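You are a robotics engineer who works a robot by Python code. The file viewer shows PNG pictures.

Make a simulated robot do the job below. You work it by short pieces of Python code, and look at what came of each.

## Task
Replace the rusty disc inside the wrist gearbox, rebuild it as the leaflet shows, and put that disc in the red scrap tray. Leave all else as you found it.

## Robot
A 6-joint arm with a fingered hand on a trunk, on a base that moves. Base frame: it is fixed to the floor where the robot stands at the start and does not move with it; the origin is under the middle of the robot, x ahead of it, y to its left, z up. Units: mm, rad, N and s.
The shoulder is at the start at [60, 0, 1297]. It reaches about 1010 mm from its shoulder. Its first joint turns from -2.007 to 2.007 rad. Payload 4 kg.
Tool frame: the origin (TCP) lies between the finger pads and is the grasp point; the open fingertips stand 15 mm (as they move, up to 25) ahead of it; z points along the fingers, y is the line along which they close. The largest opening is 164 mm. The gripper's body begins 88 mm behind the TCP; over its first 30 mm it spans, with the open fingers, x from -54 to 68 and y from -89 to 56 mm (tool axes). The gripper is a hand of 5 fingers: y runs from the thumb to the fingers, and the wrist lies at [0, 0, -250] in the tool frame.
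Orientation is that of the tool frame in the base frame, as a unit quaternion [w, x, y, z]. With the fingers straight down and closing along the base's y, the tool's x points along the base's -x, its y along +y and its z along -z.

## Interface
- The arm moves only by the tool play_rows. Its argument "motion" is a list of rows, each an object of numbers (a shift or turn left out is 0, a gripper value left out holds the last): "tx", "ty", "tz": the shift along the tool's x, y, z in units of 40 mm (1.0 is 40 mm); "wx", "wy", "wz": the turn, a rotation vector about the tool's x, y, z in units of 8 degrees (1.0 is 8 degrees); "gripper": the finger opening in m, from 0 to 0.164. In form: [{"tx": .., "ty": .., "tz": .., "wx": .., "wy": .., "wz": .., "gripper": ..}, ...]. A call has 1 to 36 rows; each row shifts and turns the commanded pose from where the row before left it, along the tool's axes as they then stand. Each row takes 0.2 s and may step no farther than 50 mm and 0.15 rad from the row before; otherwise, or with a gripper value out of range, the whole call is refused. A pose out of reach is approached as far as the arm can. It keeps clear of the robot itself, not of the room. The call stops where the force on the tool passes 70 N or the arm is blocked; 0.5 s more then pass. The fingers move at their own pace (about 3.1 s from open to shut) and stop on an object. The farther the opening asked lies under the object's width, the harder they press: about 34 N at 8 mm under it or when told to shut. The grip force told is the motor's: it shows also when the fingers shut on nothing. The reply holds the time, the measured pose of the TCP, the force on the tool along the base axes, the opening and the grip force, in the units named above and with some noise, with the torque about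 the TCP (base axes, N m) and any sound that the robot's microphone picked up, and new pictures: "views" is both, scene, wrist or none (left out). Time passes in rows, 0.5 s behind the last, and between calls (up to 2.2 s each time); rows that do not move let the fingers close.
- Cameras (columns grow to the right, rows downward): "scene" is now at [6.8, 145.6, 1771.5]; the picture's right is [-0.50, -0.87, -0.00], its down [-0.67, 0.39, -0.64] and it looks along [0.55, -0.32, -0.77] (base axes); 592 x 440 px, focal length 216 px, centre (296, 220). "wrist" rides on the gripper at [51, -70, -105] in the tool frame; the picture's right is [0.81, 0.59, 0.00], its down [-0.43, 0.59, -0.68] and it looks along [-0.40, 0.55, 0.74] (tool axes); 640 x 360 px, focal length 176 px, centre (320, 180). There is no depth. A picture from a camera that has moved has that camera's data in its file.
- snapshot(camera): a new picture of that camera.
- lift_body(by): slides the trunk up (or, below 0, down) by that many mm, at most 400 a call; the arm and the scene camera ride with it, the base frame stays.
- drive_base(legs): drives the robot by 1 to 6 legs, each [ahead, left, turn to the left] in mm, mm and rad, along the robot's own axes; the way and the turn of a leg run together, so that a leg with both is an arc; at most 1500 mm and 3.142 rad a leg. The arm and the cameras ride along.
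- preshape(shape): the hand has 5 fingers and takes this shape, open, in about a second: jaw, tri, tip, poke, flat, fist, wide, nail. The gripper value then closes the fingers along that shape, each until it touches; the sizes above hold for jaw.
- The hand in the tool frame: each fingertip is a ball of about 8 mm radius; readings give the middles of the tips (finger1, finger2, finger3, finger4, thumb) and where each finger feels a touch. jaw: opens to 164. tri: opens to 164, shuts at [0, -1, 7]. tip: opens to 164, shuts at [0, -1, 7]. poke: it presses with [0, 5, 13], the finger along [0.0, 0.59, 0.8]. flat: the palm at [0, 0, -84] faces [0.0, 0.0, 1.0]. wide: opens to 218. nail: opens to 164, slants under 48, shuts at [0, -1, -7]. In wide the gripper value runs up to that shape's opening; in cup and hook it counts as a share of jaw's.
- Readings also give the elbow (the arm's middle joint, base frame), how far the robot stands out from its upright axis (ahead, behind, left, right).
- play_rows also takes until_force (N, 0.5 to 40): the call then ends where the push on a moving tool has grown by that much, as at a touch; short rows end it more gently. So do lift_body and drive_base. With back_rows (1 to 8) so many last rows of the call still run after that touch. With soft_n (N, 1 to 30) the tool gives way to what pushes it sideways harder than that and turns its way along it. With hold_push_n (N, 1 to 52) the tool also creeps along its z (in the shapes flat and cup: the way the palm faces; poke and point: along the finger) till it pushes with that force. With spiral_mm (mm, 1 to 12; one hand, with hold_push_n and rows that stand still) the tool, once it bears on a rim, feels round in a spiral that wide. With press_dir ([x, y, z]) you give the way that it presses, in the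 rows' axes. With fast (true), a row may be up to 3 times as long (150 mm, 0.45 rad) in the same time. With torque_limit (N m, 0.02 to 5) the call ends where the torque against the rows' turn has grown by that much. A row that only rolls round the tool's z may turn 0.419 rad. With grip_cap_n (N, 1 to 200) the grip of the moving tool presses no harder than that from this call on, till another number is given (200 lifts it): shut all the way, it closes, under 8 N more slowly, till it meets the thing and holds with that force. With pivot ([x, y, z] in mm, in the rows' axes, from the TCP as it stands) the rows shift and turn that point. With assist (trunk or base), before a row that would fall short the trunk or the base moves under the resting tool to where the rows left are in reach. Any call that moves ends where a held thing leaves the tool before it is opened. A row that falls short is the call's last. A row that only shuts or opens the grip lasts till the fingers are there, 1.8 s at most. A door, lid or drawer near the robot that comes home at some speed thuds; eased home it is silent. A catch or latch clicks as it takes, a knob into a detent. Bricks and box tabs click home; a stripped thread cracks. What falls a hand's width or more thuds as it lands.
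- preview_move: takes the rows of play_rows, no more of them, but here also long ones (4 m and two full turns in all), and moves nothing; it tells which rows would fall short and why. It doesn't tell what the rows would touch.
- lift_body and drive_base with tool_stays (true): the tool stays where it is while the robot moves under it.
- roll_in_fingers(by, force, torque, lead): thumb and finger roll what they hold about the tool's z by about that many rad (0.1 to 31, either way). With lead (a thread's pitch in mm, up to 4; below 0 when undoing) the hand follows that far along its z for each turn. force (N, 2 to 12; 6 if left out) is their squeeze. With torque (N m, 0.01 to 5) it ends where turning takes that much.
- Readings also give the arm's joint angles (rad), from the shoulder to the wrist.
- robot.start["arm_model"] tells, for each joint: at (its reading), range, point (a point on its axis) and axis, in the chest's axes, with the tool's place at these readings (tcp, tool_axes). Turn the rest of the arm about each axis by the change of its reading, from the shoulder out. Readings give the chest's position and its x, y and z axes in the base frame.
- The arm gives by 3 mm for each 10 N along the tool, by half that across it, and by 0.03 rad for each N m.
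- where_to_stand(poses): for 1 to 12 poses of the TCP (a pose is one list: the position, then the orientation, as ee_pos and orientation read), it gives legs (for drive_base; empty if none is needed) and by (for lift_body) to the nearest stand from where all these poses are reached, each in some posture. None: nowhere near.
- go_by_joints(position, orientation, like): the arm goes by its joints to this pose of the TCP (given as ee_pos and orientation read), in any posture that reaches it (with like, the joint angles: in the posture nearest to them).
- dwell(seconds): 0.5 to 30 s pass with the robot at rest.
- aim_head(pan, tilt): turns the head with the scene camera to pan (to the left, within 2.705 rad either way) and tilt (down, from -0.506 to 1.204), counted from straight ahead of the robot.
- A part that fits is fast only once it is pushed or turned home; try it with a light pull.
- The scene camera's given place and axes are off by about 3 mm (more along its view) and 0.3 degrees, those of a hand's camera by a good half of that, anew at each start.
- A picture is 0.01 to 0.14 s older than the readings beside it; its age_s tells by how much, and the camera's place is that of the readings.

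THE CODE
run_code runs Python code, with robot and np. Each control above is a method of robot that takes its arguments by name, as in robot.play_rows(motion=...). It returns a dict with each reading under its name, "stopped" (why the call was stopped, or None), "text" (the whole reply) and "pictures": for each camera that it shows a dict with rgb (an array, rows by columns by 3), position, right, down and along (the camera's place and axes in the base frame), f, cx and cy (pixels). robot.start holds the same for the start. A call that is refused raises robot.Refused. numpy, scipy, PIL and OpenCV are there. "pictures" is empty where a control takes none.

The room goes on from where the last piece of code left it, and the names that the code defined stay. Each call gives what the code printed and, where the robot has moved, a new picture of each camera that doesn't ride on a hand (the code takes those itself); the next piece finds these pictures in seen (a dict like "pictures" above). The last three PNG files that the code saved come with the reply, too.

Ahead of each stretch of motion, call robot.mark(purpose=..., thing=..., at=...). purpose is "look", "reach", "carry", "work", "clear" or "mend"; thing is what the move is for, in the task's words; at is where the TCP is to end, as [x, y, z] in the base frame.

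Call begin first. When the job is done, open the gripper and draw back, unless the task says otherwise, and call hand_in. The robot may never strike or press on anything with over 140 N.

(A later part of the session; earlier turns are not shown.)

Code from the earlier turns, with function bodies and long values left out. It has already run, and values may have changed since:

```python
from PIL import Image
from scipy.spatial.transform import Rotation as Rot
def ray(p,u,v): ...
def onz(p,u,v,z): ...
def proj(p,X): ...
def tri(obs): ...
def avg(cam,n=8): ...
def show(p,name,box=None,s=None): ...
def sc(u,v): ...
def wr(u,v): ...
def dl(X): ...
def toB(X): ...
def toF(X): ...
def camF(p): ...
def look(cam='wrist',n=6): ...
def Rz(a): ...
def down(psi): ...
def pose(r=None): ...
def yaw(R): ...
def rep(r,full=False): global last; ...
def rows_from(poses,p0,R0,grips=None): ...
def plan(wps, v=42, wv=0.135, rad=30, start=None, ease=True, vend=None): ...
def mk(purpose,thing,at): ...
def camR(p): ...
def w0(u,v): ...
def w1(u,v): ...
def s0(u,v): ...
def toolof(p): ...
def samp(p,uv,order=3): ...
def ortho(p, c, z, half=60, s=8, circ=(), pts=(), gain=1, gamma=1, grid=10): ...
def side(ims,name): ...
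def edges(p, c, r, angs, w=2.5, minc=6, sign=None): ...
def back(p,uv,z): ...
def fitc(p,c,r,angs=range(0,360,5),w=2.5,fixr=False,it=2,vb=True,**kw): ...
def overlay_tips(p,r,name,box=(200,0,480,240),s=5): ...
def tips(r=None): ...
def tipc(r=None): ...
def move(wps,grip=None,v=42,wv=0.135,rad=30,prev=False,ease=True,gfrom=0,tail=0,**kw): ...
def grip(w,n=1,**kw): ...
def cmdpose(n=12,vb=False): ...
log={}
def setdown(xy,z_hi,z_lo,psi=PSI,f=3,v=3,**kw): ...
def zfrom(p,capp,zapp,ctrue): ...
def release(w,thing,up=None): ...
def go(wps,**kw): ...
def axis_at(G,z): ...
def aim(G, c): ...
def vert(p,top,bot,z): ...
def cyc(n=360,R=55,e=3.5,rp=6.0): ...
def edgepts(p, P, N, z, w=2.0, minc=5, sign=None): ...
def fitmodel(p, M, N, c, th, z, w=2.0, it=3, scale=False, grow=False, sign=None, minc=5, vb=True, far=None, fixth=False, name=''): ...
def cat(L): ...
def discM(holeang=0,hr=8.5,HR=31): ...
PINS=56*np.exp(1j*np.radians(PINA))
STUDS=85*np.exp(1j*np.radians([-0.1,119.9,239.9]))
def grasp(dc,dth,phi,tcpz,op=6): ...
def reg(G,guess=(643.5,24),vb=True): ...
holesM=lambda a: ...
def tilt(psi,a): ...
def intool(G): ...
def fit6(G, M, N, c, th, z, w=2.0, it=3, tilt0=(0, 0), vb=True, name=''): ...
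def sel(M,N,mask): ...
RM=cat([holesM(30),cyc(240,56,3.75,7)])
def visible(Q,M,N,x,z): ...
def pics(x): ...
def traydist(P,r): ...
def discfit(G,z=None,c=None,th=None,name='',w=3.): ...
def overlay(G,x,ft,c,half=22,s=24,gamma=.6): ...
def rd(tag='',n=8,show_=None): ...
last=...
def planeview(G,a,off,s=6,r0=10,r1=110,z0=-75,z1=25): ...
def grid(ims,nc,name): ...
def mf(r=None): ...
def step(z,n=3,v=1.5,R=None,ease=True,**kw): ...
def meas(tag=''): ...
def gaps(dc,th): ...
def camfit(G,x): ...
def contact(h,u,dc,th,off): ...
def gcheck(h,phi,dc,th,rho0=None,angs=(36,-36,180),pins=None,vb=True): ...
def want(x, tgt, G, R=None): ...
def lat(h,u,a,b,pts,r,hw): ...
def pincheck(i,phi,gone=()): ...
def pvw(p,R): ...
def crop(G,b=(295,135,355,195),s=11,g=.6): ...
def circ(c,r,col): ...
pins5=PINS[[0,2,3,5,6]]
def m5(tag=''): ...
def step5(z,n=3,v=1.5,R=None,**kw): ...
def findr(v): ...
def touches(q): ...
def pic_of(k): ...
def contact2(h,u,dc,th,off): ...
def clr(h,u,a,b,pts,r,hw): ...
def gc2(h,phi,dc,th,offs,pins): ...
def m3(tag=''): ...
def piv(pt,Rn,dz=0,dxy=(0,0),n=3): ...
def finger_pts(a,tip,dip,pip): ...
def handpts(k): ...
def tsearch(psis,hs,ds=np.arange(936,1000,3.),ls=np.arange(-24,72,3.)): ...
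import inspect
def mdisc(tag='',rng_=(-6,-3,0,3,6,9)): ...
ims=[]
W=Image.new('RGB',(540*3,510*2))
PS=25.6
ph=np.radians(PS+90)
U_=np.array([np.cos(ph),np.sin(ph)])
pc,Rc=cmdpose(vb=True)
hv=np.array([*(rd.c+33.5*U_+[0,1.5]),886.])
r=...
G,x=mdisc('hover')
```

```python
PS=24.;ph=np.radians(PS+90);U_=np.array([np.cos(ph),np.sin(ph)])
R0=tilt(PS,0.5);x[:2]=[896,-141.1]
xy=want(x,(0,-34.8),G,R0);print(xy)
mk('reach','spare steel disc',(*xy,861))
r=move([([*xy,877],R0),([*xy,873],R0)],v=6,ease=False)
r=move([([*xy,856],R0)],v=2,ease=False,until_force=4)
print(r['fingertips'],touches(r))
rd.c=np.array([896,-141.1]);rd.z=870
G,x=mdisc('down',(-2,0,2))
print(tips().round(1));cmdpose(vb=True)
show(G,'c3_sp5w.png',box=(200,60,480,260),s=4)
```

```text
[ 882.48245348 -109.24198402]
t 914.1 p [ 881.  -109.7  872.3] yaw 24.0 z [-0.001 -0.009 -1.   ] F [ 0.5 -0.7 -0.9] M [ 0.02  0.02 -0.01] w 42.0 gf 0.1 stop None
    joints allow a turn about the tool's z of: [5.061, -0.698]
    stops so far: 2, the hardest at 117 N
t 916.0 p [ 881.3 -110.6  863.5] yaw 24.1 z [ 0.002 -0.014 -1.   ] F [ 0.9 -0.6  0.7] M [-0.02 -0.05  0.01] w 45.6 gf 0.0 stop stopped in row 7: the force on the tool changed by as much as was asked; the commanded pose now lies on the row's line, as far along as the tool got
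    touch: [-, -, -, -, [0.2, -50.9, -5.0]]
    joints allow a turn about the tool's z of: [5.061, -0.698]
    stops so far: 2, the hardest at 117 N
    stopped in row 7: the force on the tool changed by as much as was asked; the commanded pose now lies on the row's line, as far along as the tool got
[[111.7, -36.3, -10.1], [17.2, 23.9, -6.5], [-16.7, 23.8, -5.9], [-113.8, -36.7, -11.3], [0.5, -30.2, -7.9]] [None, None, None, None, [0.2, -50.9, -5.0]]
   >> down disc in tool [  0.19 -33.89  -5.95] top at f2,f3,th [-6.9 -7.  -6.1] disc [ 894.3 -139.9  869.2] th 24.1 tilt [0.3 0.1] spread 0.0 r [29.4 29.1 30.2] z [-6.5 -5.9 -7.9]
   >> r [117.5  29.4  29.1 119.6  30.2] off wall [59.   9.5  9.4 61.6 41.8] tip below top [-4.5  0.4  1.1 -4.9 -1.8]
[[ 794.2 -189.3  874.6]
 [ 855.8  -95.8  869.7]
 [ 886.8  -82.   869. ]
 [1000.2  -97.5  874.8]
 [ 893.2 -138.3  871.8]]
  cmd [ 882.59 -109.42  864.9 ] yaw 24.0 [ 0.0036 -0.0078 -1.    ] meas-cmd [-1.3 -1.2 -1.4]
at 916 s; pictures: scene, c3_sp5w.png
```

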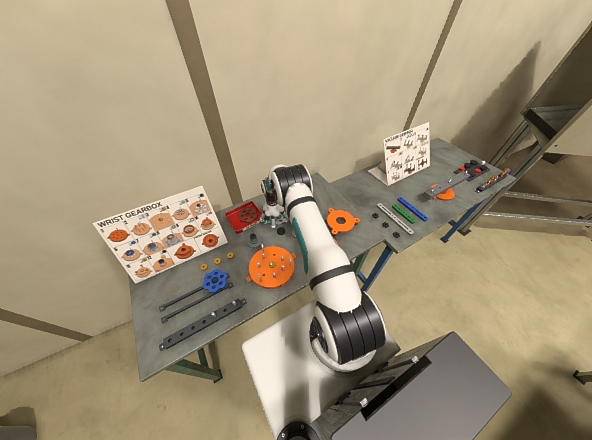

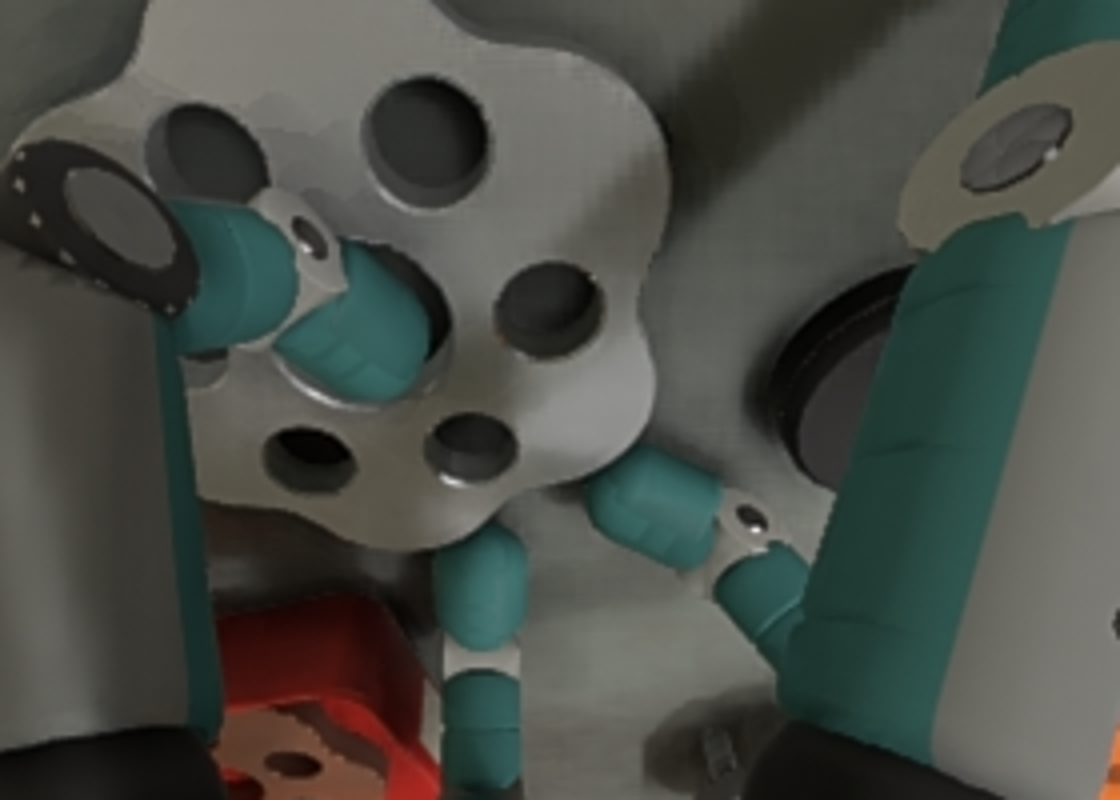

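```python
r=move(piv((0,-50,-5),tilt(PS,2.0),dz=-2,n=2),v=2,wv=.02,ease=False,tail=1)
print(r['fingertips'],touches(r))
if not r['stopped']:
    r=rep(robot.play_rows(motion=[{'gripper':0.02}]+[{'tx':0}]*4,grip_cap_n=6,hold_push_n=4))
    print(r['fingertips'],touches(r))
    G,x=mdisc('shut',(-2,0,2))
    print(tips().round(1));cmdpose(vb=True)
    show(G,'c3_sp6w.png',box=(200,60,480,260),s=4)
```

```text
t 916.8 p [ 882.1 -109.5  862.2] yaw 24.0 z [ 0.015 -0.035 -0.999] F [0.6 0.4 3.8] M [-0.2  -0.06  0.01] w 45.6 gf 0.1 stop None
    touch: [-, -, -, -, [-0.2, -50.4, -4.9]]
    joints allow a turn about the tool's z of: [5.061, -0.873]
    stops so far: 2, the hardest at 117 N
[[111.7, -36.3, -10.1], [17.2, 23.9, -6.5], [-16.7, 23.8, -5.9], [-113.8, -36.7, -11.3], [0.5, -30.2, -7.9]] [None, None, None, None, [-0.2, -50.4, -4.9]]
t 918.4 p [ 883.3 -108.4  861.7] yaw 24.0 z [ 0.016 -0.034 -0.999] F [-0.7  1.1  4.7] M [-0.15 -0.11  0.04] w 34.9 gf 6.2 stop None
    mean force: [-0.03, 1.64, 3.54]
    touch: [[103.5, -32.8, 2.9], [14.7, 13.2, -2.3], [-14.5, 14.3, -1.7], [-104.4, -32.8, 2.6], [1.4, -20.3, -6.6]]
    joints allow a turn about the tool's z of: [5.061, -0.873]
    stops so far: 2, the hardest at 117 N
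[[104.4, -33.7, -4.1], [14.0, 20.9, -7.2], [-14.4, 21.1, -7.1], [-104.3, -32.8, -3.6], [0.1, -26.8, -7.5]] [[103.5, -32.8, 2.9], [14.7, 13.2, -2.3], [-14.5, 14.3, -1.7], [-104.4, -32.8, 2.6], [1.4, -20.3, -6.6]]
   >> shut disc in tool [  0.42 -35.65  -7.34] top at f2,f3,th [-9.5 -9.6 -7.8] disc [ 895.7 -141.2  869.9] th 23.8 tilt [ 0.  -0.1] spread 0.0 r [25.2 25.5 26.8] z [-7.2 -7.1 -7.5]
   >> r [109.7  25.2  25.5 109.3  26.8] off wall [51.5  8.1  8.5 52.3 36.6] tip below top [3.2 2.3 2.5 4.2 0.3]
[[ 801.6 -181.5  867. ]
 [ 861.9  -94.7  868.1]
 [ 887.8  -83.   868. ]
 [ 991.9  -95.7  866.7]
 [ 894.  -132.6  870.2]]
  cmd [ 882.19 -109.85  859.98] yaw 24.1 [ 0.0155 -0.0312 -0.9994] meas-cmd [1.1 1.5 1.7]
at 918 s; pictures: scene, c3_sp6w.png
```

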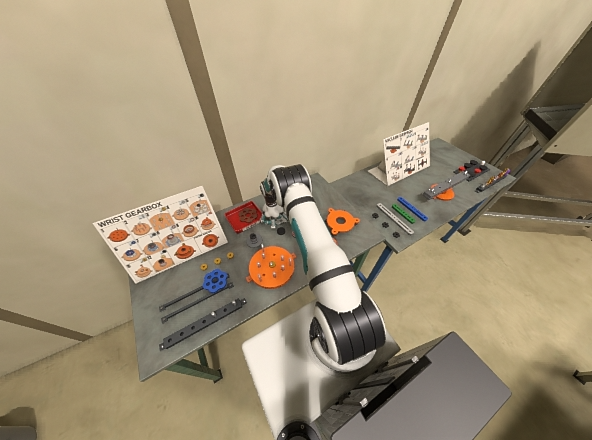

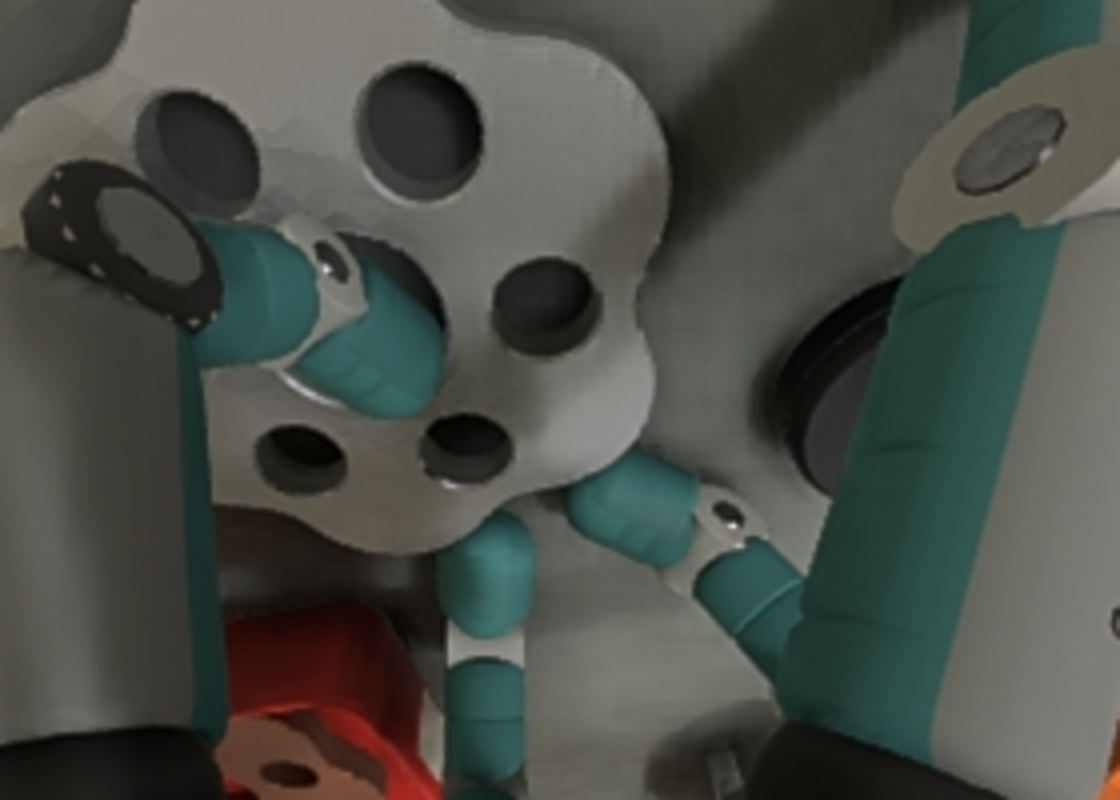

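```python
r=move(piv((0,21,0),tilt(PS,-2.0),dz=-1.5,n=3),v=2,wv=.025,ease=False,tail=2)
print(r['fingertips'],touches(r))
G,x=mdisc('rocked',(-2,0,2))
print(tips().round(1));cmdpose(vb=True)
```

```text
t 919.5 p [ 882.9 -109.8  863.7] yaw 24.2 z [-0.003  0.012 -1.   ] F [-1.9  0.8 13.2] M [-0.63 -0.25 -0.01] w 33.5 gf 5.5 stop None
    mean force: [-2.14, 2.92, 13.17]
    touch: [[103.0, -33.0, 2.7], [15.2, 14.3, -0.8], [-13.9, 13.9, -0.9], [-103.9, -33.0, 4.0], [0.5, -50.8, -7.6]]
    joints allow a turn about the tool's z of: [5.236, -0.698]
    stops so far: 2, the hardest at 117 N
[[102.8, -33.2, -2.5], [14.0, 20.9, -7.2], [-14.0, 20.2, -7.1], [-104.3, -32.8, -3.6], [-0.1, -25.8, -7.8]] [[103.0, -33.0, 2.7], [15.2, 14.3, -0.8], [-13.9, 13.9, -0.9], [-103.9, -33.0, 4.0], [0.5, -50.8, -7.6]]
   >> rocked disc in tool [  0.57 -35.6   -7.08] top at f2,f3,th [-6.6 -6.7 -7. ] disc [ 896.5 -141.3  869.7] th 23.6 tilt [0.1 0. ] spread 0.0 r [25.2 24.6 25.8] z [-7.2 -7.1 -7.8]
   >> r [108.   25.2  24.6 109.3  25.8] off wall [49.8  8.1  7.6 52.4 35.7] tip below top [ 4.4 -0.6 -0.4  3.6 -0.8]
[[ 802.8 -182.3  865.6]
 [ 861.6  -96.6  871.1]
 [ 887.4  -85.7  871.1]
 [ 991.5  -96.9  867.1]
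 [ 893.6 -133.4  871.2]]
  cmd [ 882.3  -109.82  856.83] yaw 24.0 [-0.0161  0.0305 -0.9994] meas-cmd [0.6 0.  6.9]
at 920 s; pictures: scene
```

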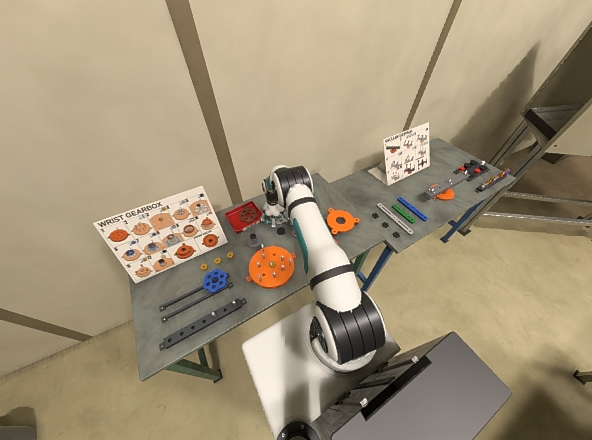

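```python
pc,Rc=cmdpose()
r=move([([882.2,-109.8,858.2],tilt(PS,2.6))],v=2,wv=.028,ease=False,tail=1)
print(r['fingertips'],touches(r))
if not r['stopped']:
    r=rep(robot.play_rows(motion=[{'tx':0}]*4,grip_cap_n=12))
    print(r['fingertips'],touches(r))
    G,x=mdisc('firm',(-2,0,2))
    print(tips().round(1));cmdpose(vb=True)
```

```text
t 920.4 p [ 883.7 -109.7  861.6] yaw 24.2 z [ 0.021 -0.045 -0.999] F [-0.4  1.6  8.2] M [-0.14  0.08 -0.02] w 34.8 gf 6.2 stop None
    touch: [[102.5, -33.4, 4.1], [14.1, 12.3, -1.0], [-13.5, 13.2, -1.0], [-102.7, -32.5, 4.0], [1.1, -21.2, -4.6]]
    joints allow a turn about the tool's z of: [5.061, -0.873]
    stops so far: 2, the hardest at 117 N
[[102.5, -33.4, -1.9], [13.8, 19.4, -8.6], [-13.5, 19.9, -7.5], [-102.9, -33.2, -1.7], [0.4, -26.4, -7.4]] [[102.5, -33.4, 4.1], [14.1, 12.3, -1.0], [-13.5, 13.2, -1.0], [-102.7, -32.5, 4.0], [1.1, -21.2, -4.6]]
t 921.6 p [ 883.6 -109.7  861.6] yaw 24.2 z [ 0.019 -0.046 -0.999] F [0.  1.1 8.3] M [-0.17  0.08  0.01] w 34.5 gf 11.9 stop None
    mean force: [0.4, 0.84, 7.88]
    touch: [[100.5, -32.0, 4.2], [14.0, 13.6, -0.7], [-13.4, 12.4, -0.9], [-102.2, -32.9, 3.9], [1.3, -21.2, -3.4]]
    joints allow a turn about the tool's z of: [5.061, -0.873]
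    stops so far: 2, the hardest at 117 N
[[100.8, -33.0, -3.4], [13.8, 19.4, -8.6], [-13.5, 19.9, -7.5], [-102.9, -33.2, -1.7], [0.4, -26.4, -7.4]] [[100.5, -32.0, 4.2], [14.0, 13.6, -0.7], [-13.4, 12.4, -0.9], [-102.2, -32.9, 3.9], [1.3, -21.2, -3.4]]
   >> firm disc in tool [  0.61 -36.56  -6.44] top at f2,f3,th [-9.1 -9.1 -7.1] disc [ 897.2 -142.8  869.7] th 23.7 tilt [-0.1  0. ] spread 0.0 r [23.8 24.  26.4] z [-8.6 -7.5 -7.4]
   >> r [106.1  23.8  24.  108.1  26.4] off wall [47.8  7.6  8.3 51.1 35.3] tip below top [ 3.3  0.5  1.6  5.2 -0.3]
[[ 805.2 -181.   866.8]
 [ 862.9  -97.3  869.2]
 [ 887.7  -85.7  868.1]
 [ 991.1  -97.6  864.8]
 [ 894.  -133.6  870.3]]
  cmd [ 882.43 -109.56  857.87] yaw 24.0 [ 0.018  -0.0408 -0.999 ] meas-cmd [ 1.2 -0.2  3.7]
at 922 s; pictures: scene
```

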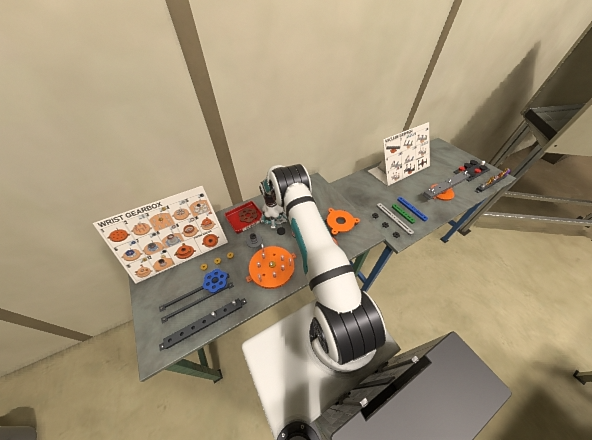

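```python
r=rep(robot.play_rows(motion=[{'tx':0}]*3,grip_cap_n=22))
print(r['fingertips'],touches(r))
if not r['stopped'] and r['finger_force']>15:
    mk('carry','spare steel disc',(882.4,-109.6,872))
    r=move([([882.4,-109.6,872],tilt(PS,2.6))],v=2.5,ease=False,tail=2)
    print(r['fingertips'],touches(r))
rd.z=870+max(0,pose()[0][2]-861.6)*.8
G,x=mdisc('lift',(-2,0,2))
print(tips().round(1))
show(G,'c3_sp7w.png',box=(200,40,480,260),s=4)
```

```text
t 922.3 p [ 883.6 -109.6  861.8] yaw 24.2 z [ 0.021 -0.045 -0.999] F [0.1 1.3 7.8] M [-0.17 -0.07 -0.01] w 33.7 gf 21.8 stop None
    mean force: [-0.06, 0.87, 8.32]
    touch: [[101.2, -32.1, 3.8], [14.5, 12.7, -1.4], [-14.0, 12.8, -0.9], [-103.0, -33.4, 4.6], [1.5, -21.6, -1.4]]
    joints allow a turn about the tool's z of: [5.061, -0.873]
    stops so far: 2, the hardest at 117 N
[[100.8, -33.0, -3.4], [13.8, 19.4, -8.6], [-13.5, 19.9, -7.5], [-101.5, -33.0, -2.8], [0.4, -26.4, -7.4]] [[101.2, -32.1, 3.8], [14.5, 12.7, -1.4], [-14.0, 12.8, -0.9], [-103.0, -33.4, 4.6], [1.5, -21.6, -1.4]]
t 924.0 p [ 881.1 -110.   870.7] yaw 24.2 z [ 0.017 -0.034 -0.999] F [-0.6 -0.2 -2. ] M [ 0.07  0.16 -0.04] w 31.3 gf 22.1 stop None
    mean force: [-0.3, 0.25, -3.78]
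    touch: [[90.9, -28.6, 11.9], [14.9, 11.3, -0.6], [-13.9, 12.3, -0.3], -, [1.3, -22.0, 0.0]]
    joints allow a turn about the tool's z of: [5.061, -0.873]
    stops so far: 2, the hardest at 117 N
[[91.1, -29.7, 5.6], [14.4, 19.2, -7.0], [-12.6, 18.9, -6.7], [-96.7, -31.7, 1.9], [0.2, -26.9, -6.4]] [[90.9, -28.6, 11.9], [14.9, 11.3, -0.6], [-13.9, 12.3, -0.3], None, [1.3, -22.0, 0.0]]
   >> lift disc in tool [  0.76 -37.49  -2.54] top at f2,f3,th [-9.  -9.  -4.1] disc [ 896.2 -143.5  873.1] th 24.0 tilt [4.1 1.9] spread 0.0 r [24.  22.7 26.9] z [-7.  -6.7 -6.4]
   >> r [ 95.8  24.   22.7 101.8  26.9] off wall [38.3  8.5  8.3 45.2 34.8] tip below top [ 9.2  2.   2.3  5.7 -2.3]
[[ 810.3 -174.6  866.1]
 [ 859.9  -98.2  876.9]
 [ 884.7  -87.4  876.7]
 [ 982.3  -99.2  870.1]
 [ 891.8 -134.4  878.1]]
at 924 s; pictures: scene, c3_sp7w.png
```

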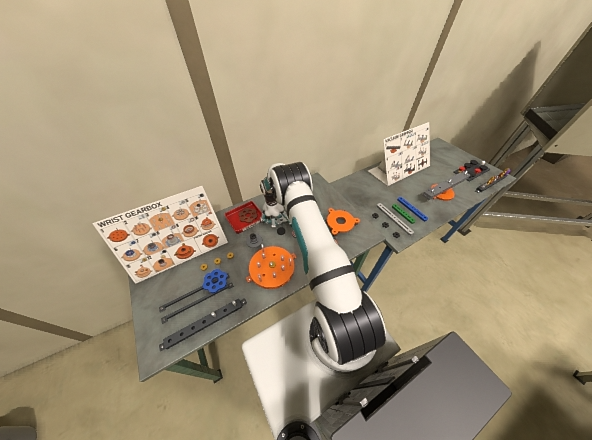

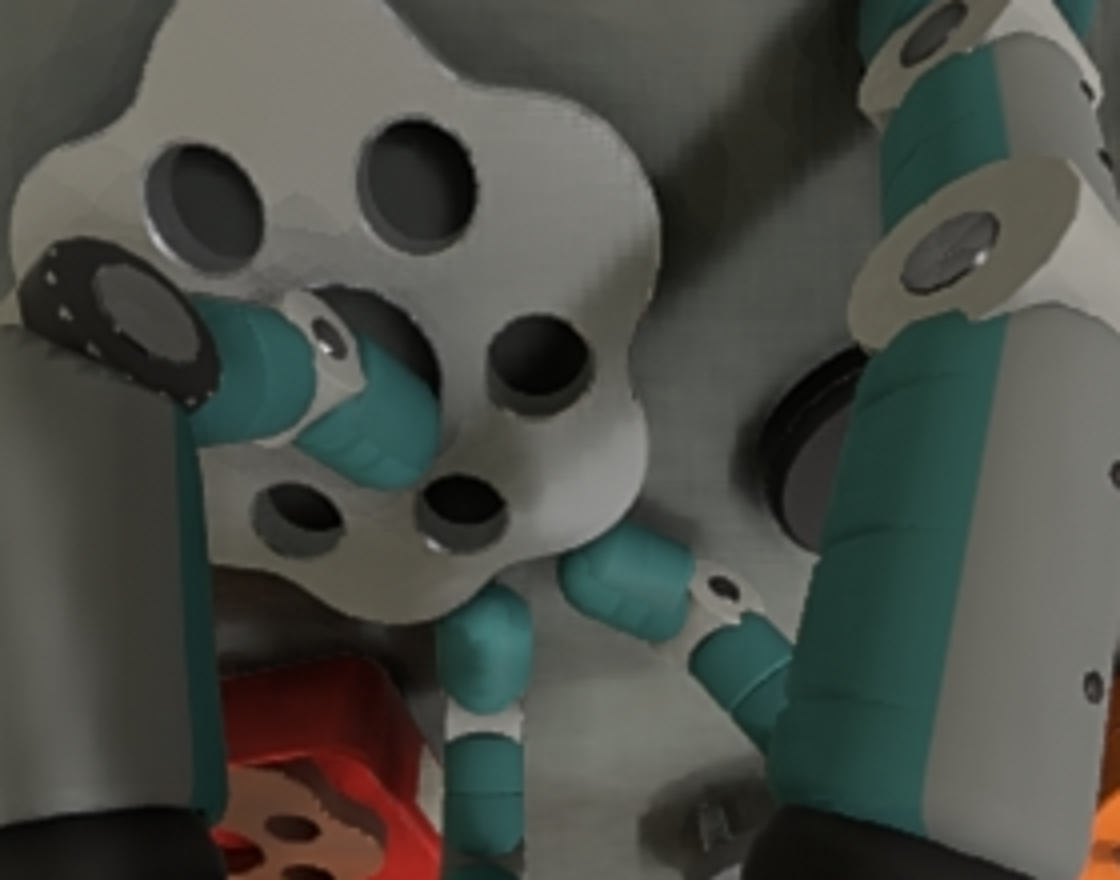

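```python
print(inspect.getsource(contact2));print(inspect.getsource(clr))
dc=643.4+19.8j;res=[]
for phi in np.arange(0,360,2.):
    u=np.exp(1j*np.radians(phi))
    for th in (0.7,):
        def f(z):
            h=dc+z[0]+1j*z[1]
            rho=np.array([contact2(h,np.exp(1j*np.radians(phi+a)),dc,th,7.5)[0] for a in(36,-36,180)]);return rho-rho.mean()
        z=np.zeros(2)
        for it in range(4):
            e=f(z);d=sum(e[k]*np.exp(1j*np.radians(phi+a)) for k,a in enumerate((36,-36,180)))*.6;z+=[d.real,d.imag]
        o=gc2(dc+z[0]+1j*z[1],phi,dc,th,(7.5,7.5,7.5),pins5);res.append((phi,z.round(1),o))
for phi,z,o in res:
    if o['m']>1.0: print(phi,z,o)
```

```text
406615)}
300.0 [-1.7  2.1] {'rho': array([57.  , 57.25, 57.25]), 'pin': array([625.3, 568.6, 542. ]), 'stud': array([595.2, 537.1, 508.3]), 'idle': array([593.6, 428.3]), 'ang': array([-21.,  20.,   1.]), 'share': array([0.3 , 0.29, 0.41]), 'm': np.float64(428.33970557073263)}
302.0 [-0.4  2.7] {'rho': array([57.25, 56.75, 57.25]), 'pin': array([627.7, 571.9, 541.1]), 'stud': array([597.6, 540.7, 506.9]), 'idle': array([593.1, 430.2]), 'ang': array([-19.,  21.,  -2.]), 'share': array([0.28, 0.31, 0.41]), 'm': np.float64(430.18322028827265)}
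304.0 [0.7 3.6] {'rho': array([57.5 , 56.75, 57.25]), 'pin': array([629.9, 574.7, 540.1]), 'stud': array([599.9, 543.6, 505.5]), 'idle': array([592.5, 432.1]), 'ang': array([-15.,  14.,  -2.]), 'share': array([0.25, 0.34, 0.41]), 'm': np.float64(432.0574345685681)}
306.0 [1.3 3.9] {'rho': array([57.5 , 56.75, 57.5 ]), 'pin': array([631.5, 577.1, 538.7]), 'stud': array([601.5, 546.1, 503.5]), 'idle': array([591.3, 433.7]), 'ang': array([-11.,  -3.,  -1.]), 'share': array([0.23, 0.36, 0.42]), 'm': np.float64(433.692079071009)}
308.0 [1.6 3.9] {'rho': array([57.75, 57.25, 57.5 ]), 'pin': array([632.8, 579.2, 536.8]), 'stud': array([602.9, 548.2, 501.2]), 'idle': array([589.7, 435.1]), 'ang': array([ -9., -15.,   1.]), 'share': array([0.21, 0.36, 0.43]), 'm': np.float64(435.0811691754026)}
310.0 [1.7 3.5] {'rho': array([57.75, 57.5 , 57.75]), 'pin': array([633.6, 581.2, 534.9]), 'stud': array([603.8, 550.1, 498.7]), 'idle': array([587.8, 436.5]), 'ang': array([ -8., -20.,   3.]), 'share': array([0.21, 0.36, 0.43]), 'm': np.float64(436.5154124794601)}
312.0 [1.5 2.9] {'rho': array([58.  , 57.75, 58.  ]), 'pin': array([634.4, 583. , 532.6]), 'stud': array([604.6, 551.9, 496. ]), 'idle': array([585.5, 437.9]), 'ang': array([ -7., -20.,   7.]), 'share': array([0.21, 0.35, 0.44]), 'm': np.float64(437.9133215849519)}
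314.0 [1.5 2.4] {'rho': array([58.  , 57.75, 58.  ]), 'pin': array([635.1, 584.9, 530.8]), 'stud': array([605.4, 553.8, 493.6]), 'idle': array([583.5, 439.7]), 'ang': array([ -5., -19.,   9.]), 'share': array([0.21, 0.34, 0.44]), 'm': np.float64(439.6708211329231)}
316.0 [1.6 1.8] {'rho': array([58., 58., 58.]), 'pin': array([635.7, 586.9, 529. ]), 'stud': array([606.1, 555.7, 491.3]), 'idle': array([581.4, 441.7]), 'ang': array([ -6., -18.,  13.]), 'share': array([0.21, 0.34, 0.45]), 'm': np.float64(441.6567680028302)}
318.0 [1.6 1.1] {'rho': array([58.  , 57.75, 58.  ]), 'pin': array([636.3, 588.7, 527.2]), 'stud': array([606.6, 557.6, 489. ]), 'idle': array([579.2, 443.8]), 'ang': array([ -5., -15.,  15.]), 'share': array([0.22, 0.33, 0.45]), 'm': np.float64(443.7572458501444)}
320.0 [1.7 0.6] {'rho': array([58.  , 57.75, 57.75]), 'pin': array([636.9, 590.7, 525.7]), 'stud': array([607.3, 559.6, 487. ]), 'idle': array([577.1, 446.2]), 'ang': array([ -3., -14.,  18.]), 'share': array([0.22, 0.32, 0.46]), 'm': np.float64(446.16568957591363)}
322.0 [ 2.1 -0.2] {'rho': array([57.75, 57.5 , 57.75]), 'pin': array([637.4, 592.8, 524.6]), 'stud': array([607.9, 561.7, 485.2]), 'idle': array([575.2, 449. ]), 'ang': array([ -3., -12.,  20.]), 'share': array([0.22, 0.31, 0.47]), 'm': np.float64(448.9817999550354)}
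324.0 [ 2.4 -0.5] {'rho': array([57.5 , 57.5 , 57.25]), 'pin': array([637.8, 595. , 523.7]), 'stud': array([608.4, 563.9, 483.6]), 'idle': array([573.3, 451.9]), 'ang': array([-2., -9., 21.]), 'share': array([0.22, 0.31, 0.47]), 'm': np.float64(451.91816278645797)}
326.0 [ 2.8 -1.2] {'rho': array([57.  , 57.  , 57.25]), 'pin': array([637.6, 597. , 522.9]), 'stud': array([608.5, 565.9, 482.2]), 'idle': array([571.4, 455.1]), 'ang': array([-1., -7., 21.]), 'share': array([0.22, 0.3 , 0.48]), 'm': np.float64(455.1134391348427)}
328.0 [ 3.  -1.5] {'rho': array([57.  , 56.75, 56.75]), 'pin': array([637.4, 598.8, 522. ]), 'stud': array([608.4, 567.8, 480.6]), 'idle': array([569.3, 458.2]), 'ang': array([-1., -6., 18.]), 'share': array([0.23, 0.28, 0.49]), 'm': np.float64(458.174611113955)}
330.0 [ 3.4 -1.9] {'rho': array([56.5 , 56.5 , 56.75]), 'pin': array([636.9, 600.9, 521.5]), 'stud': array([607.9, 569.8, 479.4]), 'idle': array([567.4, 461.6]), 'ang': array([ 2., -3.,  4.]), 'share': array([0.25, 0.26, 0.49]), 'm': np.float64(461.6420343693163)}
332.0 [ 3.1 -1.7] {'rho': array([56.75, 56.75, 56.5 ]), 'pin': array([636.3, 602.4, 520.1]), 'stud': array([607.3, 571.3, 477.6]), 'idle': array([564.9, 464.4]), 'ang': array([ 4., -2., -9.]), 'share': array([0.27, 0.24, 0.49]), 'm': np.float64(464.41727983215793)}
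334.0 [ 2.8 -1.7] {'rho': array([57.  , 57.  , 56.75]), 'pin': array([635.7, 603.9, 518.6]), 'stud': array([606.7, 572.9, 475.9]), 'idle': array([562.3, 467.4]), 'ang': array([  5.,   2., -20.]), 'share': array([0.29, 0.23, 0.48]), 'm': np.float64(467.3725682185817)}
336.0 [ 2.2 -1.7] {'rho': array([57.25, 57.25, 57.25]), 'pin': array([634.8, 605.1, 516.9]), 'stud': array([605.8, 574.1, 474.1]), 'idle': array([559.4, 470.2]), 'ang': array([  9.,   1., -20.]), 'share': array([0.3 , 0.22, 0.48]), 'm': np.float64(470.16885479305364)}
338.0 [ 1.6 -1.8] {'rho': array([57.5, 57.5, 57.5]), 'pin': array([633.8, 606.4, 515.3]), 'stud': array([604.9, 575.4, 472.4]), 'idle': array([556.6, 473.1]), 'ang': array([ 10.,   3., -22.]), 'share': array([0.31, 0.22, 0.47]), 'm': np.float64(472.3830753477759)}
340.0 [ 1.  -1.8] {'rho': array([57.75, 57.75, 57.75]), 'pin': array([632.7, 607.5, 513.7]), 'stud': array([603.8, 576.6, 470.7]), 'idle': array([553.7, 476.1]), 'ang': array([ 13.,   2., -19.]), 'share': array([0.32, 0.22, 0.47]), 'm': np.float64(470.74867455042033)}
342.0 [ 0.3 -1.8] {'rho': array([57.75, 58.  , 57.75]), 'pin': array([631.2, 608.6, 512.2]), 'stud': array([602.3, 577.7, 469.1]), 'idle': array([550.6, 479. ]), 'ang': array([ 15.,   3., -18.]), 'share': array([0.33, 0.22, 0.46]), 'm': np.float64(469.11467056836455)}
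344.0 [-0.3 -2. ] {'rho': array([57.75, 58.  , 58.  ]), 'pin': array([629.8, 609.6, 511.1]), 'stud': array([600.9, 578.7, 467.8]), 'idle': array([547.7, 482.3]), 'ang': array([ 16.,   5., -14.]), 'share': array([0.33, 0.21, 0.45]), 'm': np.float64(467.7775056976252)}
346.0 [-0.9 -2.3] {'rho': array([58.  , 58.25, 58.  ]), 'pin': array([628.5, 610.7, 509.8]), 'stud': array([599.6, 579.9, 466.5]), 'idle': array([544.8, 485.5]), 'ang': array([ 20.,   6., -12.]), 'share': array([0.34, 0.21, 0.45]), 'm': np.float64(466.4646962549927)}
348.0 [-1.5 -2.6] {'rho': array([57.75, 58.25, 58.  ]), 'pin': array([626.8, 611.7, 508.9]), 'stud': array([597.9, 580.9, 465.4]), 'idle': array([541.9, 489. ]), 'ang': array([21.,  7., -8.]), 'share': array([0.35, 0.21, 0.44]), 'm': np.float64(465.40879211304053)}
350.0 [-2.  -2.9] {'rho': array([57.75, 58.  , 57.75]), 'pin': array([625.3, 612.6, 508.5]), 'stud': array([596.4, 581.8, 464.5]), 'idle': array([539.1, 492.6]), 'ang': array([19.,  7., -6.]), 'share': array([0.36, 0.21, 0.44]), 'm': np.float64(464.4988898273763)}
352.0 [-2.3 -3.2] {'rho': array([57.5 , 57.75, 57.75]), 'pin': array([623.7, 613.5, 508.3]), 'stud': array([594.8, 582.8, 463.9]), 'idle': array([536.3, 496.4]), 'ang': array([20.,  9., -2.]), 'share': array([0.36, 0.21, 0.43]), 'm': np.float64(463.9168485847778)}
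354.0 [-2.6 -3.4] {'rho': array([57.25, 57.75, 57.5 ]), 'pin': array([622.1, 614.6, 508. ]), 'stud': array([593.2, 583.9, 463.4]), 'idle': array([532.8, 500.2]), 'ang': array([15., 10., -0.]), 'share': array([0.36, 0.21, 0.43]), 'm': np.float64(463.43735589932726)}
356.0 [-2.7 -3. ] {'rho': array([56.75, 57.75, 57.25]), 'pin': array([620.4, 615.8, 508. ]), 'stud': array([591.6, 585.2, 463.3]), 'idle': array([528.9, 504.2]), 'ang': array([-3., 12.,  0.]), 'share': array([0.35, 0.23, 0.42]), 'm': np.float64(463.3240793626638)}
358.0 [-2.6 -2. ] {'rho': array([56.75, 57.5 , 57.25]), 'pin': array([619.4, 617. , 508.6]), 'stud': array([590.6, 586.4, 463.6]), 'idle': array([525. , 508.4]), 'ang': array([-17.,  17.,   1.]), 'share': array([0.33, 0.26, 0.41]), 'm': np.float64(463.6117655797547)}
at 924 s; pictures: none, as the robot has not moved
```

```python
print(PINS.round(1),pins5.round(1),STUDS.round(1))
def symgrips(dc,th,pins,thr=0.5,step=2):
    out=[]
    for phi in np.arange(0,360,step):
        z=0j
        for it in range(4):
            rho=np.array([contact2(dc+z,np.exp(1j*np.radians(phi+a)),dc,th,7.5)[0] for a in(36,-36,180)]);e=rho-rho.mean()
            z+=sum(e[k]*np.exp(1j*np.radians(phi+a)) for k,a in enumerate((36,-36,180)))*.6
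        o=gc2(dc+z,phi,dc,th,(7.5,7.5,7.5),pins)
        if o['m']>thr:
            out.append((phi,z,o));print(phi,np.round(z,1),'pin',o['pin'],'stud',o['stud'],'idle',o['idle'],'ang',o['ang'],'sh',o['share'])
    return out
o1=symgrips(-3.9j,0.7,pins5)
print('blue');o2=symgrips(3.6j,30.8,PINS,thr=-0.5)
```

```text
[  0.6-56.j   44.1-34.5j  54.5+13.j   23.8+50.7j -24.8+50.2j -54.7+11.9j
 -43.4-35.4j] [  0.6-56.j   54.5+13.j   23.8+50.7j -54.7+11.9j -43.4-35.4j] [ 85.  -0.1j -42.4+73.7j -42.6-73.5j]
blue
60 (1.8+3.3j) pin [8.3 1.3 3.5] stud [22.6 25.9 -0.2] idle [20.7 18. ] ang [ 1. -3.  6.] sh [0.25 0.26 0.49]
62 (1.8+3.2j) pin [6.6 3.  5.6] stud [20.2 28.4 -0.2] idle [20.4 17.9] ang [ 4. -0. -9.] sh [0.27 0.24 0.49]
114 (-1.8+1.7j) pin [6.5 1.3 8.2] stud [24.7 39.6 55. ] idle [17.   0.2] ang [-2. -9. 21.] sh [0.22 0.31 0.47]
116 (-1.7+2.4j) pin [5.3 3.2 9. ] stud [26.4 37.5 57.3] idle [14.5  3.8] ang [-2. -8. 21.] sh [0.23 0.3  0.48]
118 (-1.8+2.8j) pin [3.9 5.2 6.9] stud [28.4 35.2 59.3] idle [11.9  7.3] ang [ 1. -6. 16.] sh [0.23 0.28 0.49]
120 (-1.9+3.2j) pin [2.3 7.3 4.8] stud [30.4 32.9 57.5] idle [ 9.2 10.5] ang [ 2. -2.  7.] sh [0.25 0.26 0.49]
122 (-1.9+3.2j) pin [0.6 9.  2.7] stud [32.6 30.7 55.7] idle [ 6.1 13.5] ang [  3.  -2. -10.] sh [0.27 0.24 0.49]
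168 (-0.8-1.8j) pin [2.1 0.  8. ] stud [37.5  2.9  1.6] idle [19.4 22.4] ang [ -6. -17.  14.] sh [0.21 0.33 0.45]
at 924 s; pictures: none, as the robot has not moved
```

```python
for th in (-3,0.7,4.5):
    print('th',th,'gaps',gaps(-3.9j,th)[[0,2,3,5,6]].round(1))
    o1=symgrips(-3.9j,th,pins5,thr=-2.0)
```

```text
th -3 gaps [1.  3.4 2.9 1.2 0.6]
0 (-2.5+2.3j) pin [ 7.2 31.5 -1. ] stud [36.  38.3 58.6] idle [0.3 1.6] ang [-15.  17.  -2.] sh [0.26 0.33 0.41]
70 (-2.9+0.3j) pin [26.9  3.8  7.3] stud [ 2.3 32.  -0.9] idle [25.  42.5] ang [ -6. -21.   8.] sh [0.21 0.35 0.44]
72 (-2.4+0.3j) pin [28.3  5.5  4.9] stud [-0.2 34.3  2.3] idle [25.3 39.9] ang [ -6. -19.  12.] sh [0.21 0.34 0.45]
142 (-2.6+1.4j) pin [-1.9 26.3 29.5] stud [59.6  2.9 41.5] idle [-1.  22.7] ang [-1. -8. 21.] sh [0.23 0.3  0.48]
144 (-2.8+1.6j) pin [-0.3 28.4 30.9] stud [58.  -0.2 39. ] idle [ 1.5 24.1] ang [ 1. -6. 18.] sh [0.23 0.29 0.48]
166 (2+2.8j) pin [ 0.2 21.2 12.5] stud [36.1 -0.2  6.7] idle [22.4 21.5] ang [20.  7. -5.] sh [0.35 0.21 0.44]
168 (2.5+3.1j) pin [-1.6 19.9 10.3] stud [33.8  2.2  3.5] idle [22.3 21.7] ang [19.  9. -4.] sh [0.36 0.21 0.43]
214 (-2.4-0.5j) pin [ 6.7 -0.1  2.9] stud [-0.2 57.8 31.1] idle [42.8  2.6] ang [ 10.   1. -20.] sh [0.31 0.22 0.47]
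216 (-2+0j) pin [4.5 1.2 5. ] stud [ 2.8 56.4 33.9] idle [39.9  0.1] ang [ 13.   3. -19.] sh [0.32 0.22 0.47]
286 (-3.4+0.3j) pin [28.6  7.8 27.4] stud [42.8 -1.4  1.9] idle [21.4 25.5] ang [20.  6. -5.] sh [0.35 0.21 0.44]
288 (-3.9+0.6j) pin [29.9  6.5 29.7] stud [40.5  0.8 -1.5] idle [22.7 26.7] ang [19.  8. -3.] sh [0.36 0.21 0.43]
358 (-2.6+0.9j) pin [ 4.1 29.2 -1.4] stud [32.3 41.9 59.1] idle [ 2.8 -0.8] ang [-18.  20.  -2.] sh [0.28 0.31 0.41]
th 0.7 gaps [1.6 2.2 2.4 2.2 1.9]
0 (-2.6-0.4j) pin [ 5.  30.5  1.7] stud [33.8 40.6 56. ] idle [-0.6  2.4] ang [-22.  21.  -0.] sh [0.3  0.29 0.41]
70 (-3.9-0.3j) pin [27.9  3.8  8.2] stud [ 1.2 32.  -1.6] idle [26.  43.6] ang [ -8. -20.   2.] sh [0.21 0.36 0.43]
72 (-3.4-0.2j) pin [29.3  5.6  6. ] stud [-1.3 34.5  1.5] idle [26.4 40.9] ang [ -8. -20.   6.] sh [0.21 0.35 0.44]
142 (-2.1+0.2j) pin [-0.7 26.  29.8] stud [58.4  3.1 42.1] idle [-0. 22.] ang [ -3. -12.  21.] sh [0.22 0.32 0.47]
144 (-2.4+0.5j) pin [ 0.7 28.1 31.1] stud [56.9 -0.1 39.7] idle [ 2.3 23.4] ang [ -3. -10.  21.] sh [0.22 0.31 0.47]
164 (0.3+2j) pin [ 2.  21.4 15.2] stud [38.4 -1.4 10.7] idle [22.9 20.3] ang [ 17.   4. -13.] sh [0.33 0.22 0.45]
166 (0.9+2.3j) pin [ 0.2 20.2 13. ] stud [36.1  0.9  7.4] idle [22.8 20.6] ang [ 18.   5. -11.] sh [0.34 0.21 0.45]
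168 (1.5+2.6j) pin [-1.7 18.9 10.9] stud [33.7  3.3  4.2] idle [22.7 20.8] ang [19.  7. -7.] sh [0.35 0.21 0.44]
214 (-2.9-1.5j) pin [7.  1.  2.3] stud [-0.3 56.7 30.5] idle [44.   1.8] ang [  7.  -0. -20.] sh [0.29 0.23 0.48]
216 (-2.6-1j) pin [5.  2.3 4.5] stud [ 2.6 55.4 33.3] idle [41.1 -0.8] ang [  8.   0. -21.] sh [0.3  0.22 0.48]
286 (-2.5-0.3j) pin [29.3  7.  26.5] stud [42.8 -0.3  2.6] idle [21.4 24.6] ang [ 18.   7. -11.] sh [0.34 0.21 0.45]
288 (-3-0.1j) pin [30.5  5.6 28.9] stud [40.6  1.9 -0.9] idle [22.5 26. ] ang [19.  6. -9.] sh [0.35 0.21 0.44]
358 (-2.6-2j) pin [ 1.7 28.4  1.5] stud [29.9 44.2 56.2] idle [2.  0.2] ang [-17.  17.   1.] sh [0.33 0.26 0.41]
th 4.5 gaps [0.9 1.2 2.1 3.5 3. ]
0 (-2.5-3.2j) pin [ 2.7 29.7  4.5] stud [31.5 42.8 53.3] idle [-1.4  3.3] ang [-3. 14.  2.] sh [0.35 0.23 0.42]
70 (-4.1-1.1j) pin [28.1  3.3  8.3] stud [ 0.8 31.5 -1.5] idle [26.3 44.4] ang [-10.  -6.  -1.] sh [0.22 0.36 0.42]
140 (-1.3-1.9j) pin [-0.6 23.7 28.2] stud [58.2  6.3 45.5] idle [-1.4 20.1] ang [ -5. -18.  13.] sh [0.21 0.34 0.45]
142 (-1.5-1.2j) pin [ 0.6 25.6 30. ] stud [57.1  3.3 42.8] idle [ 0.9 21.4] ang [ -5. -17.  15.] sh [0.22 0.33 0.46]
144 (-1.7-0.6j) pin [ 1.9 27.6 31.5] stud [55.7  0.2 40.2] idle [ 3.3 22.9] ang [ -3. -13.  18.] sh [0.22 0.32 0.46]
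164 (-0.9+1.6j) pin [ 2.1 20.4 15.6] stud [38.4 -0.2 11.4] idle [23.2 19.3] ang [ 13.   2. -19.] sh [0.32 0.22 0.46]
166 (-0.4+1.8j) pin [ 0.3 19.  13.6] stud [36.1  2.2  8.2] idle [23.1 19.4] ang [ 14.   4. -15.] sh [0.32 0.22 0.46]
168 (0.2+2j) pin [-1.6 17.7 11.5] stud [33.8  4.6  5. ] idle [23.1 19.7] ang [ 18.   6. -14.] sh [0.33 0.21 0.45]
214 (-3.2-2.2j) pin [7.1 1.7 1.8] stud [-0.3 55.9 30. ] idle [44.7  1.4] ang [ 0. -4.  5.] sh [0.25 0.26 0.49]
216 (-2.9-2j) pin [5.2 3.3 3.9] stud [ 2.6 54.4 32.7] idle [42.  -1.4] ang [  5.   0. -10.] sh [0.27 0.24 0.49]
264 (1.4-1.1j) pin [13.6 -1.5  1.9] stud [59.8 -1.2 37.4] idle [-1.7 18.9] ang [ -4. -14.  19.] sh [0.22 0.32 0.46]
284 (-1-1.6j) pin [28.5  7.3 23.3] stud [45.1 -1.1  6.7] idle [20.5 22.5] ang [ 13.   4. -19.] sh [0.32 0.22 0.46]
286 (-1.4-1.2j) pin [29.9  5.9 25.5] stud [42.8  1.1  3.4] idle [21.4 23.7] ang [ 15.   3. -18.] sh [0.33 0.22 0.46]
288 (-1.8-0.9j) pin [31.3  4.5 27.8] stud [40.5  3.2 -0. ] idle [22.5 25. ] ang [ 16.   5. -14.] sh [0.33 0.21 0.45]
356 (-2.1-3.5j) pin [-1.8 26.8  1. ] stud [25.8 47.3 56.6] idle [ 5.1 -1.6] ang [18.  9. -3.] sh [0.36 0.21 0.43]
358 (-2.4-3.5j) pin [ 0.3 28.3  3. ] stud [28.5 45.2 54.8] idle [1.8 0.9] ang [12. 11.  1.] sh [0.36 0.21 0.42]
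at 924 s; pictures: none, as the robot has not moved
```

```python
def held(tag='',guess=None):
    G=look('wrist',10);p,R=toolof(G)
    c0=p+R@HD['c'];Rd=R@HD['R']
    n=Rd[:,2];t0=(-np.arcsin(n[1]),np.arcsin(n[0]));th=np.degrees(np.arctan2(Rd[1,0],Rd[0,0]))
    x=fit6(G,*RM,c0[:2],th,c0[2],w=2.5,vb=False,tilt0=t0);x=fit6(G,*RM,x[:2],np.degrees(x[3]),x[2],w=1.5,vb=True,tilt0=x[4:],name=tag)
    Rd=Rot.from_rotvec([x[4],x[5],0]).as_matrix()@Rot.from_rotvec([0,0,x[3]]).as_matrix()
    HD['c']=R.T@(x[:3]-p);HD['R']=R.T@Rd;n_=-HD['R'][:,2]
    top=lambda q:HD['c'][2]-((np.array(q[:2])-HD['c'][:2])@n_[:2])/n_[2]
    T=touches(last)
    print('   in tool',HD['c'].round(2),'sag %.1f roll %.1f'%(np.degrees(np.arcsin(n_[1])),np.degrees(np.arcsin(n_[0]))),'top at thumb %.2f fingers %.2f'%(top((0,-22)),top((0,12))),'contact depth',[None if T[k] is None else round(T[k][2]-top(T[k]),1) for k in (1,2,4)])
    return G,x
p_,R_=toolof(G);HD={'c':R_.T@(x[:3]-p_),'R':R_.T@Rot.from_rotvec([x[4],x[5],0]).as_matrix()@Rot.from_rotvec([0,0,x[3]]).as_matrix()}
G,x=held('before')
mk('carry','spare steel disc',(676,2,903))
r=move([([880,-114,884],tilt(PS-2,7.5))],v=4,wv=.025,tail=1,grip_cap_n=28)
print(r['fingertips'],touches(r))
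G,x=held('up')
```

```text
before c [ 896.2  -143.52  873.09] th 24.00 tilt [4.13 1.93] n 342 inl 258
   in tool [  0.76 -37.5   -2.55] sag 6.8 roll -0.1 top at thumb -4.39 fingers -8.42 contact depth [np.float64(7.7), np.float64(8.2), np.float64(4.4)]
t 925.7 p [ 879.6 -112.2  883.9] yaw 22.0 z [ 0.052 -0.121 -0.991] F [ 0.  -0.6 -4.4] M [0.13 0.04 0.03] w 29.4 gf 28.1 stop None
    touch: [-, [14.6, 12.7, 1.0], [-14.4, 13.1, 1.5], -, [-0.2, -21.4, 0.8]]
    joints allow a turn about the tool's z of: [4.887, -1.047]
    stops so far: 2, the hardest at 117 N
[[89.7, -29.1, 4.9], [14.4, 19.2, -7.0], [-12.6, 18.9, -6.7], [-97.2, -31.2, 1.7], [0.4, -25.9, -5.4]] [None, [14.6, 12.7, 1.0], [-14.4, 13.1, 1.5], None, [-0.2, -21.4, 0.8]]
up c [ 891.63 -147.38  890.88] th 21.49 tilt [-1.44 -0.4 ] n 349 inl 221
   in tool [  0.85 -37.28  -2.43] sag 6.2 roll 0.2 top at thumb -4.08 fingers -7.78 contact depth [np.float64(8.9), np.float64(9.3), np.float64(4.9)]
at 926 s; pictures: scene
```

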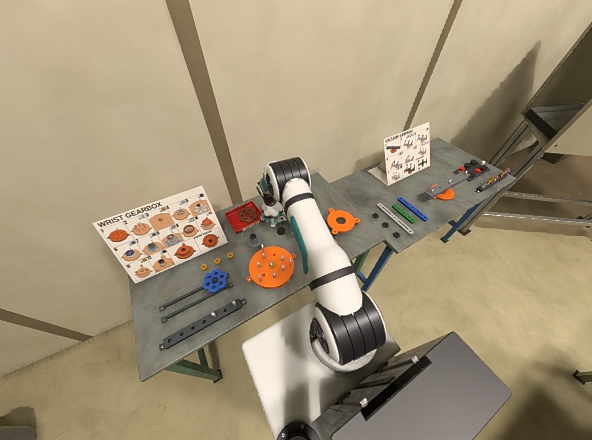

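```python
def links(T,open_=0):
    # sample points along each finger (tool frame) from the read tips
    P=[];own=[]
    for k,t in enumerate(T):
        t=np.array(t,float);r_=np.hypot(t[0],t[1]);e=t[:2]/r_
        if k in(0,3):
            f=np.clip((r_-94)/23,0,1);dip=(88+16*f,-18-12*f);pip=(76+6*f,-47-5*f);apex=(r_+1,t[2]+2)
        else:
            dip=(np.interp(r_,[20,33.5,50,74,90],[40,52,57,76,86]),np.interp(r_,[20,33.5,50,74,90],[-16,-16,-16,-16,-16]))
            pip=(np.interp(r_,[20,33.5,50,74,90],[63,68,72,77,79]),np.interp(r_,[20,33.5,50,74,90],[-41,-43,-44,-48,-49]));apex=(r_,t[2])
        for A_,B_ in((apex,dip),(dip,pip),(pip,(50,-88))):
            for s in np.linspace(0,1,7):
                q=np.array(A_)*(1-s)+np.array(B_)*s;P.append([*(e*q[0]),q[1]]);own.append(k)
    return np.array(P),np.array(own)
def hclear(p,R,T,pins,C=(643.6,23.3),sweep=True):
    P,own=links(T);W=P@R.T+p;z=W[:,0]-C[0]+1j*(W[:,1]-C[1]);out=[]
    for pts,rr,top in((pins,5,913.5),(STUDS,4,942)):
        h=np.maximum(abs(z[:,None]-pts[None])-rr,0);d=np.hypot(h,np.maximum(W[:,2]-top,0)[:,None]).min(1)-9.8
        out.append(np.array([d[own==k].min() for k in range(5)]).round(1))
    return out
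def pose_for(c,th,zc,psi0):
    # hand pose that puts the held disc level at centre c (top z=zc) with lobes at th (mod 60), yaw near psi0
    best=None
    for k in range(6):
        R=Rot.from_rotvec([0,0,np.radians(th+60*k)]).as_matrix()@HD['R'].T
        e=abs((yaw(R)-psi0+180)%360-180)
        if best is None or e<best[0]: best=(e,R)
    R=best[1];return np.array([*c,zc])-R@HD['c'],R
for th in (-1,0,1,2,3,4):
    p,R=pose_for((643.6,19.4),th,906,-118)
    print(th,p.round(1),round(yaw(R),1),hclear(p,R,last['fingertips'],pins5),gaps(-3.9j,th)[[0,2,3,5,6]].min().round(1))
p,R=pose_for((643.6,19.4),2,970,-118);print(pvw(p,R))
```

```text
-1 [ 6.748e+02 -1.000e-01  8.996e+02] -120.7 [array([16.4, 19.4, 27.8, 32.9, 31.9]), array([41.5,  5.2, 48.1,  0.5, 55.5])] 1.3
0 [6.751e+02 4.000e-01 8.996e+02] -119.7 [array([15.7, 18.4, 28.7, 32.4, 32.1]), array([42.6,  3.7, 47.1,  1.9, 55.8])] 1.6
1 [675.5   1.  899.6] -118.7 [array([15.1, 17.5, 29.6, 31.8, 32.3]), array([43.6,  2.3, 46.1,  3.1, 56.1])] 1.6
2 [675.8   1.5 899.6] -117.7 [array([14.5, 16.5, 30.4, 31.3, 32.5]), array([44.6,  0.8, 45.1,  4.4, 56.4])] 1.5
3 [676.1   2.1 899.6] -116.7 [array([13.9, 15.5, 31.3, 30.7, 32.7]), array([45.6, -0.7, 44.1,  5.6, 56.6])] 1.3
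4 [676.4   2.7 899.6] -115.7 [array([13.3, 14.5, 32.2, 30.2, 32.8]), array([46.6, -2.1, 43. ,  6.9, 56.9])] 1.1
every row is in reach
at 926 s; pictures: scene
```

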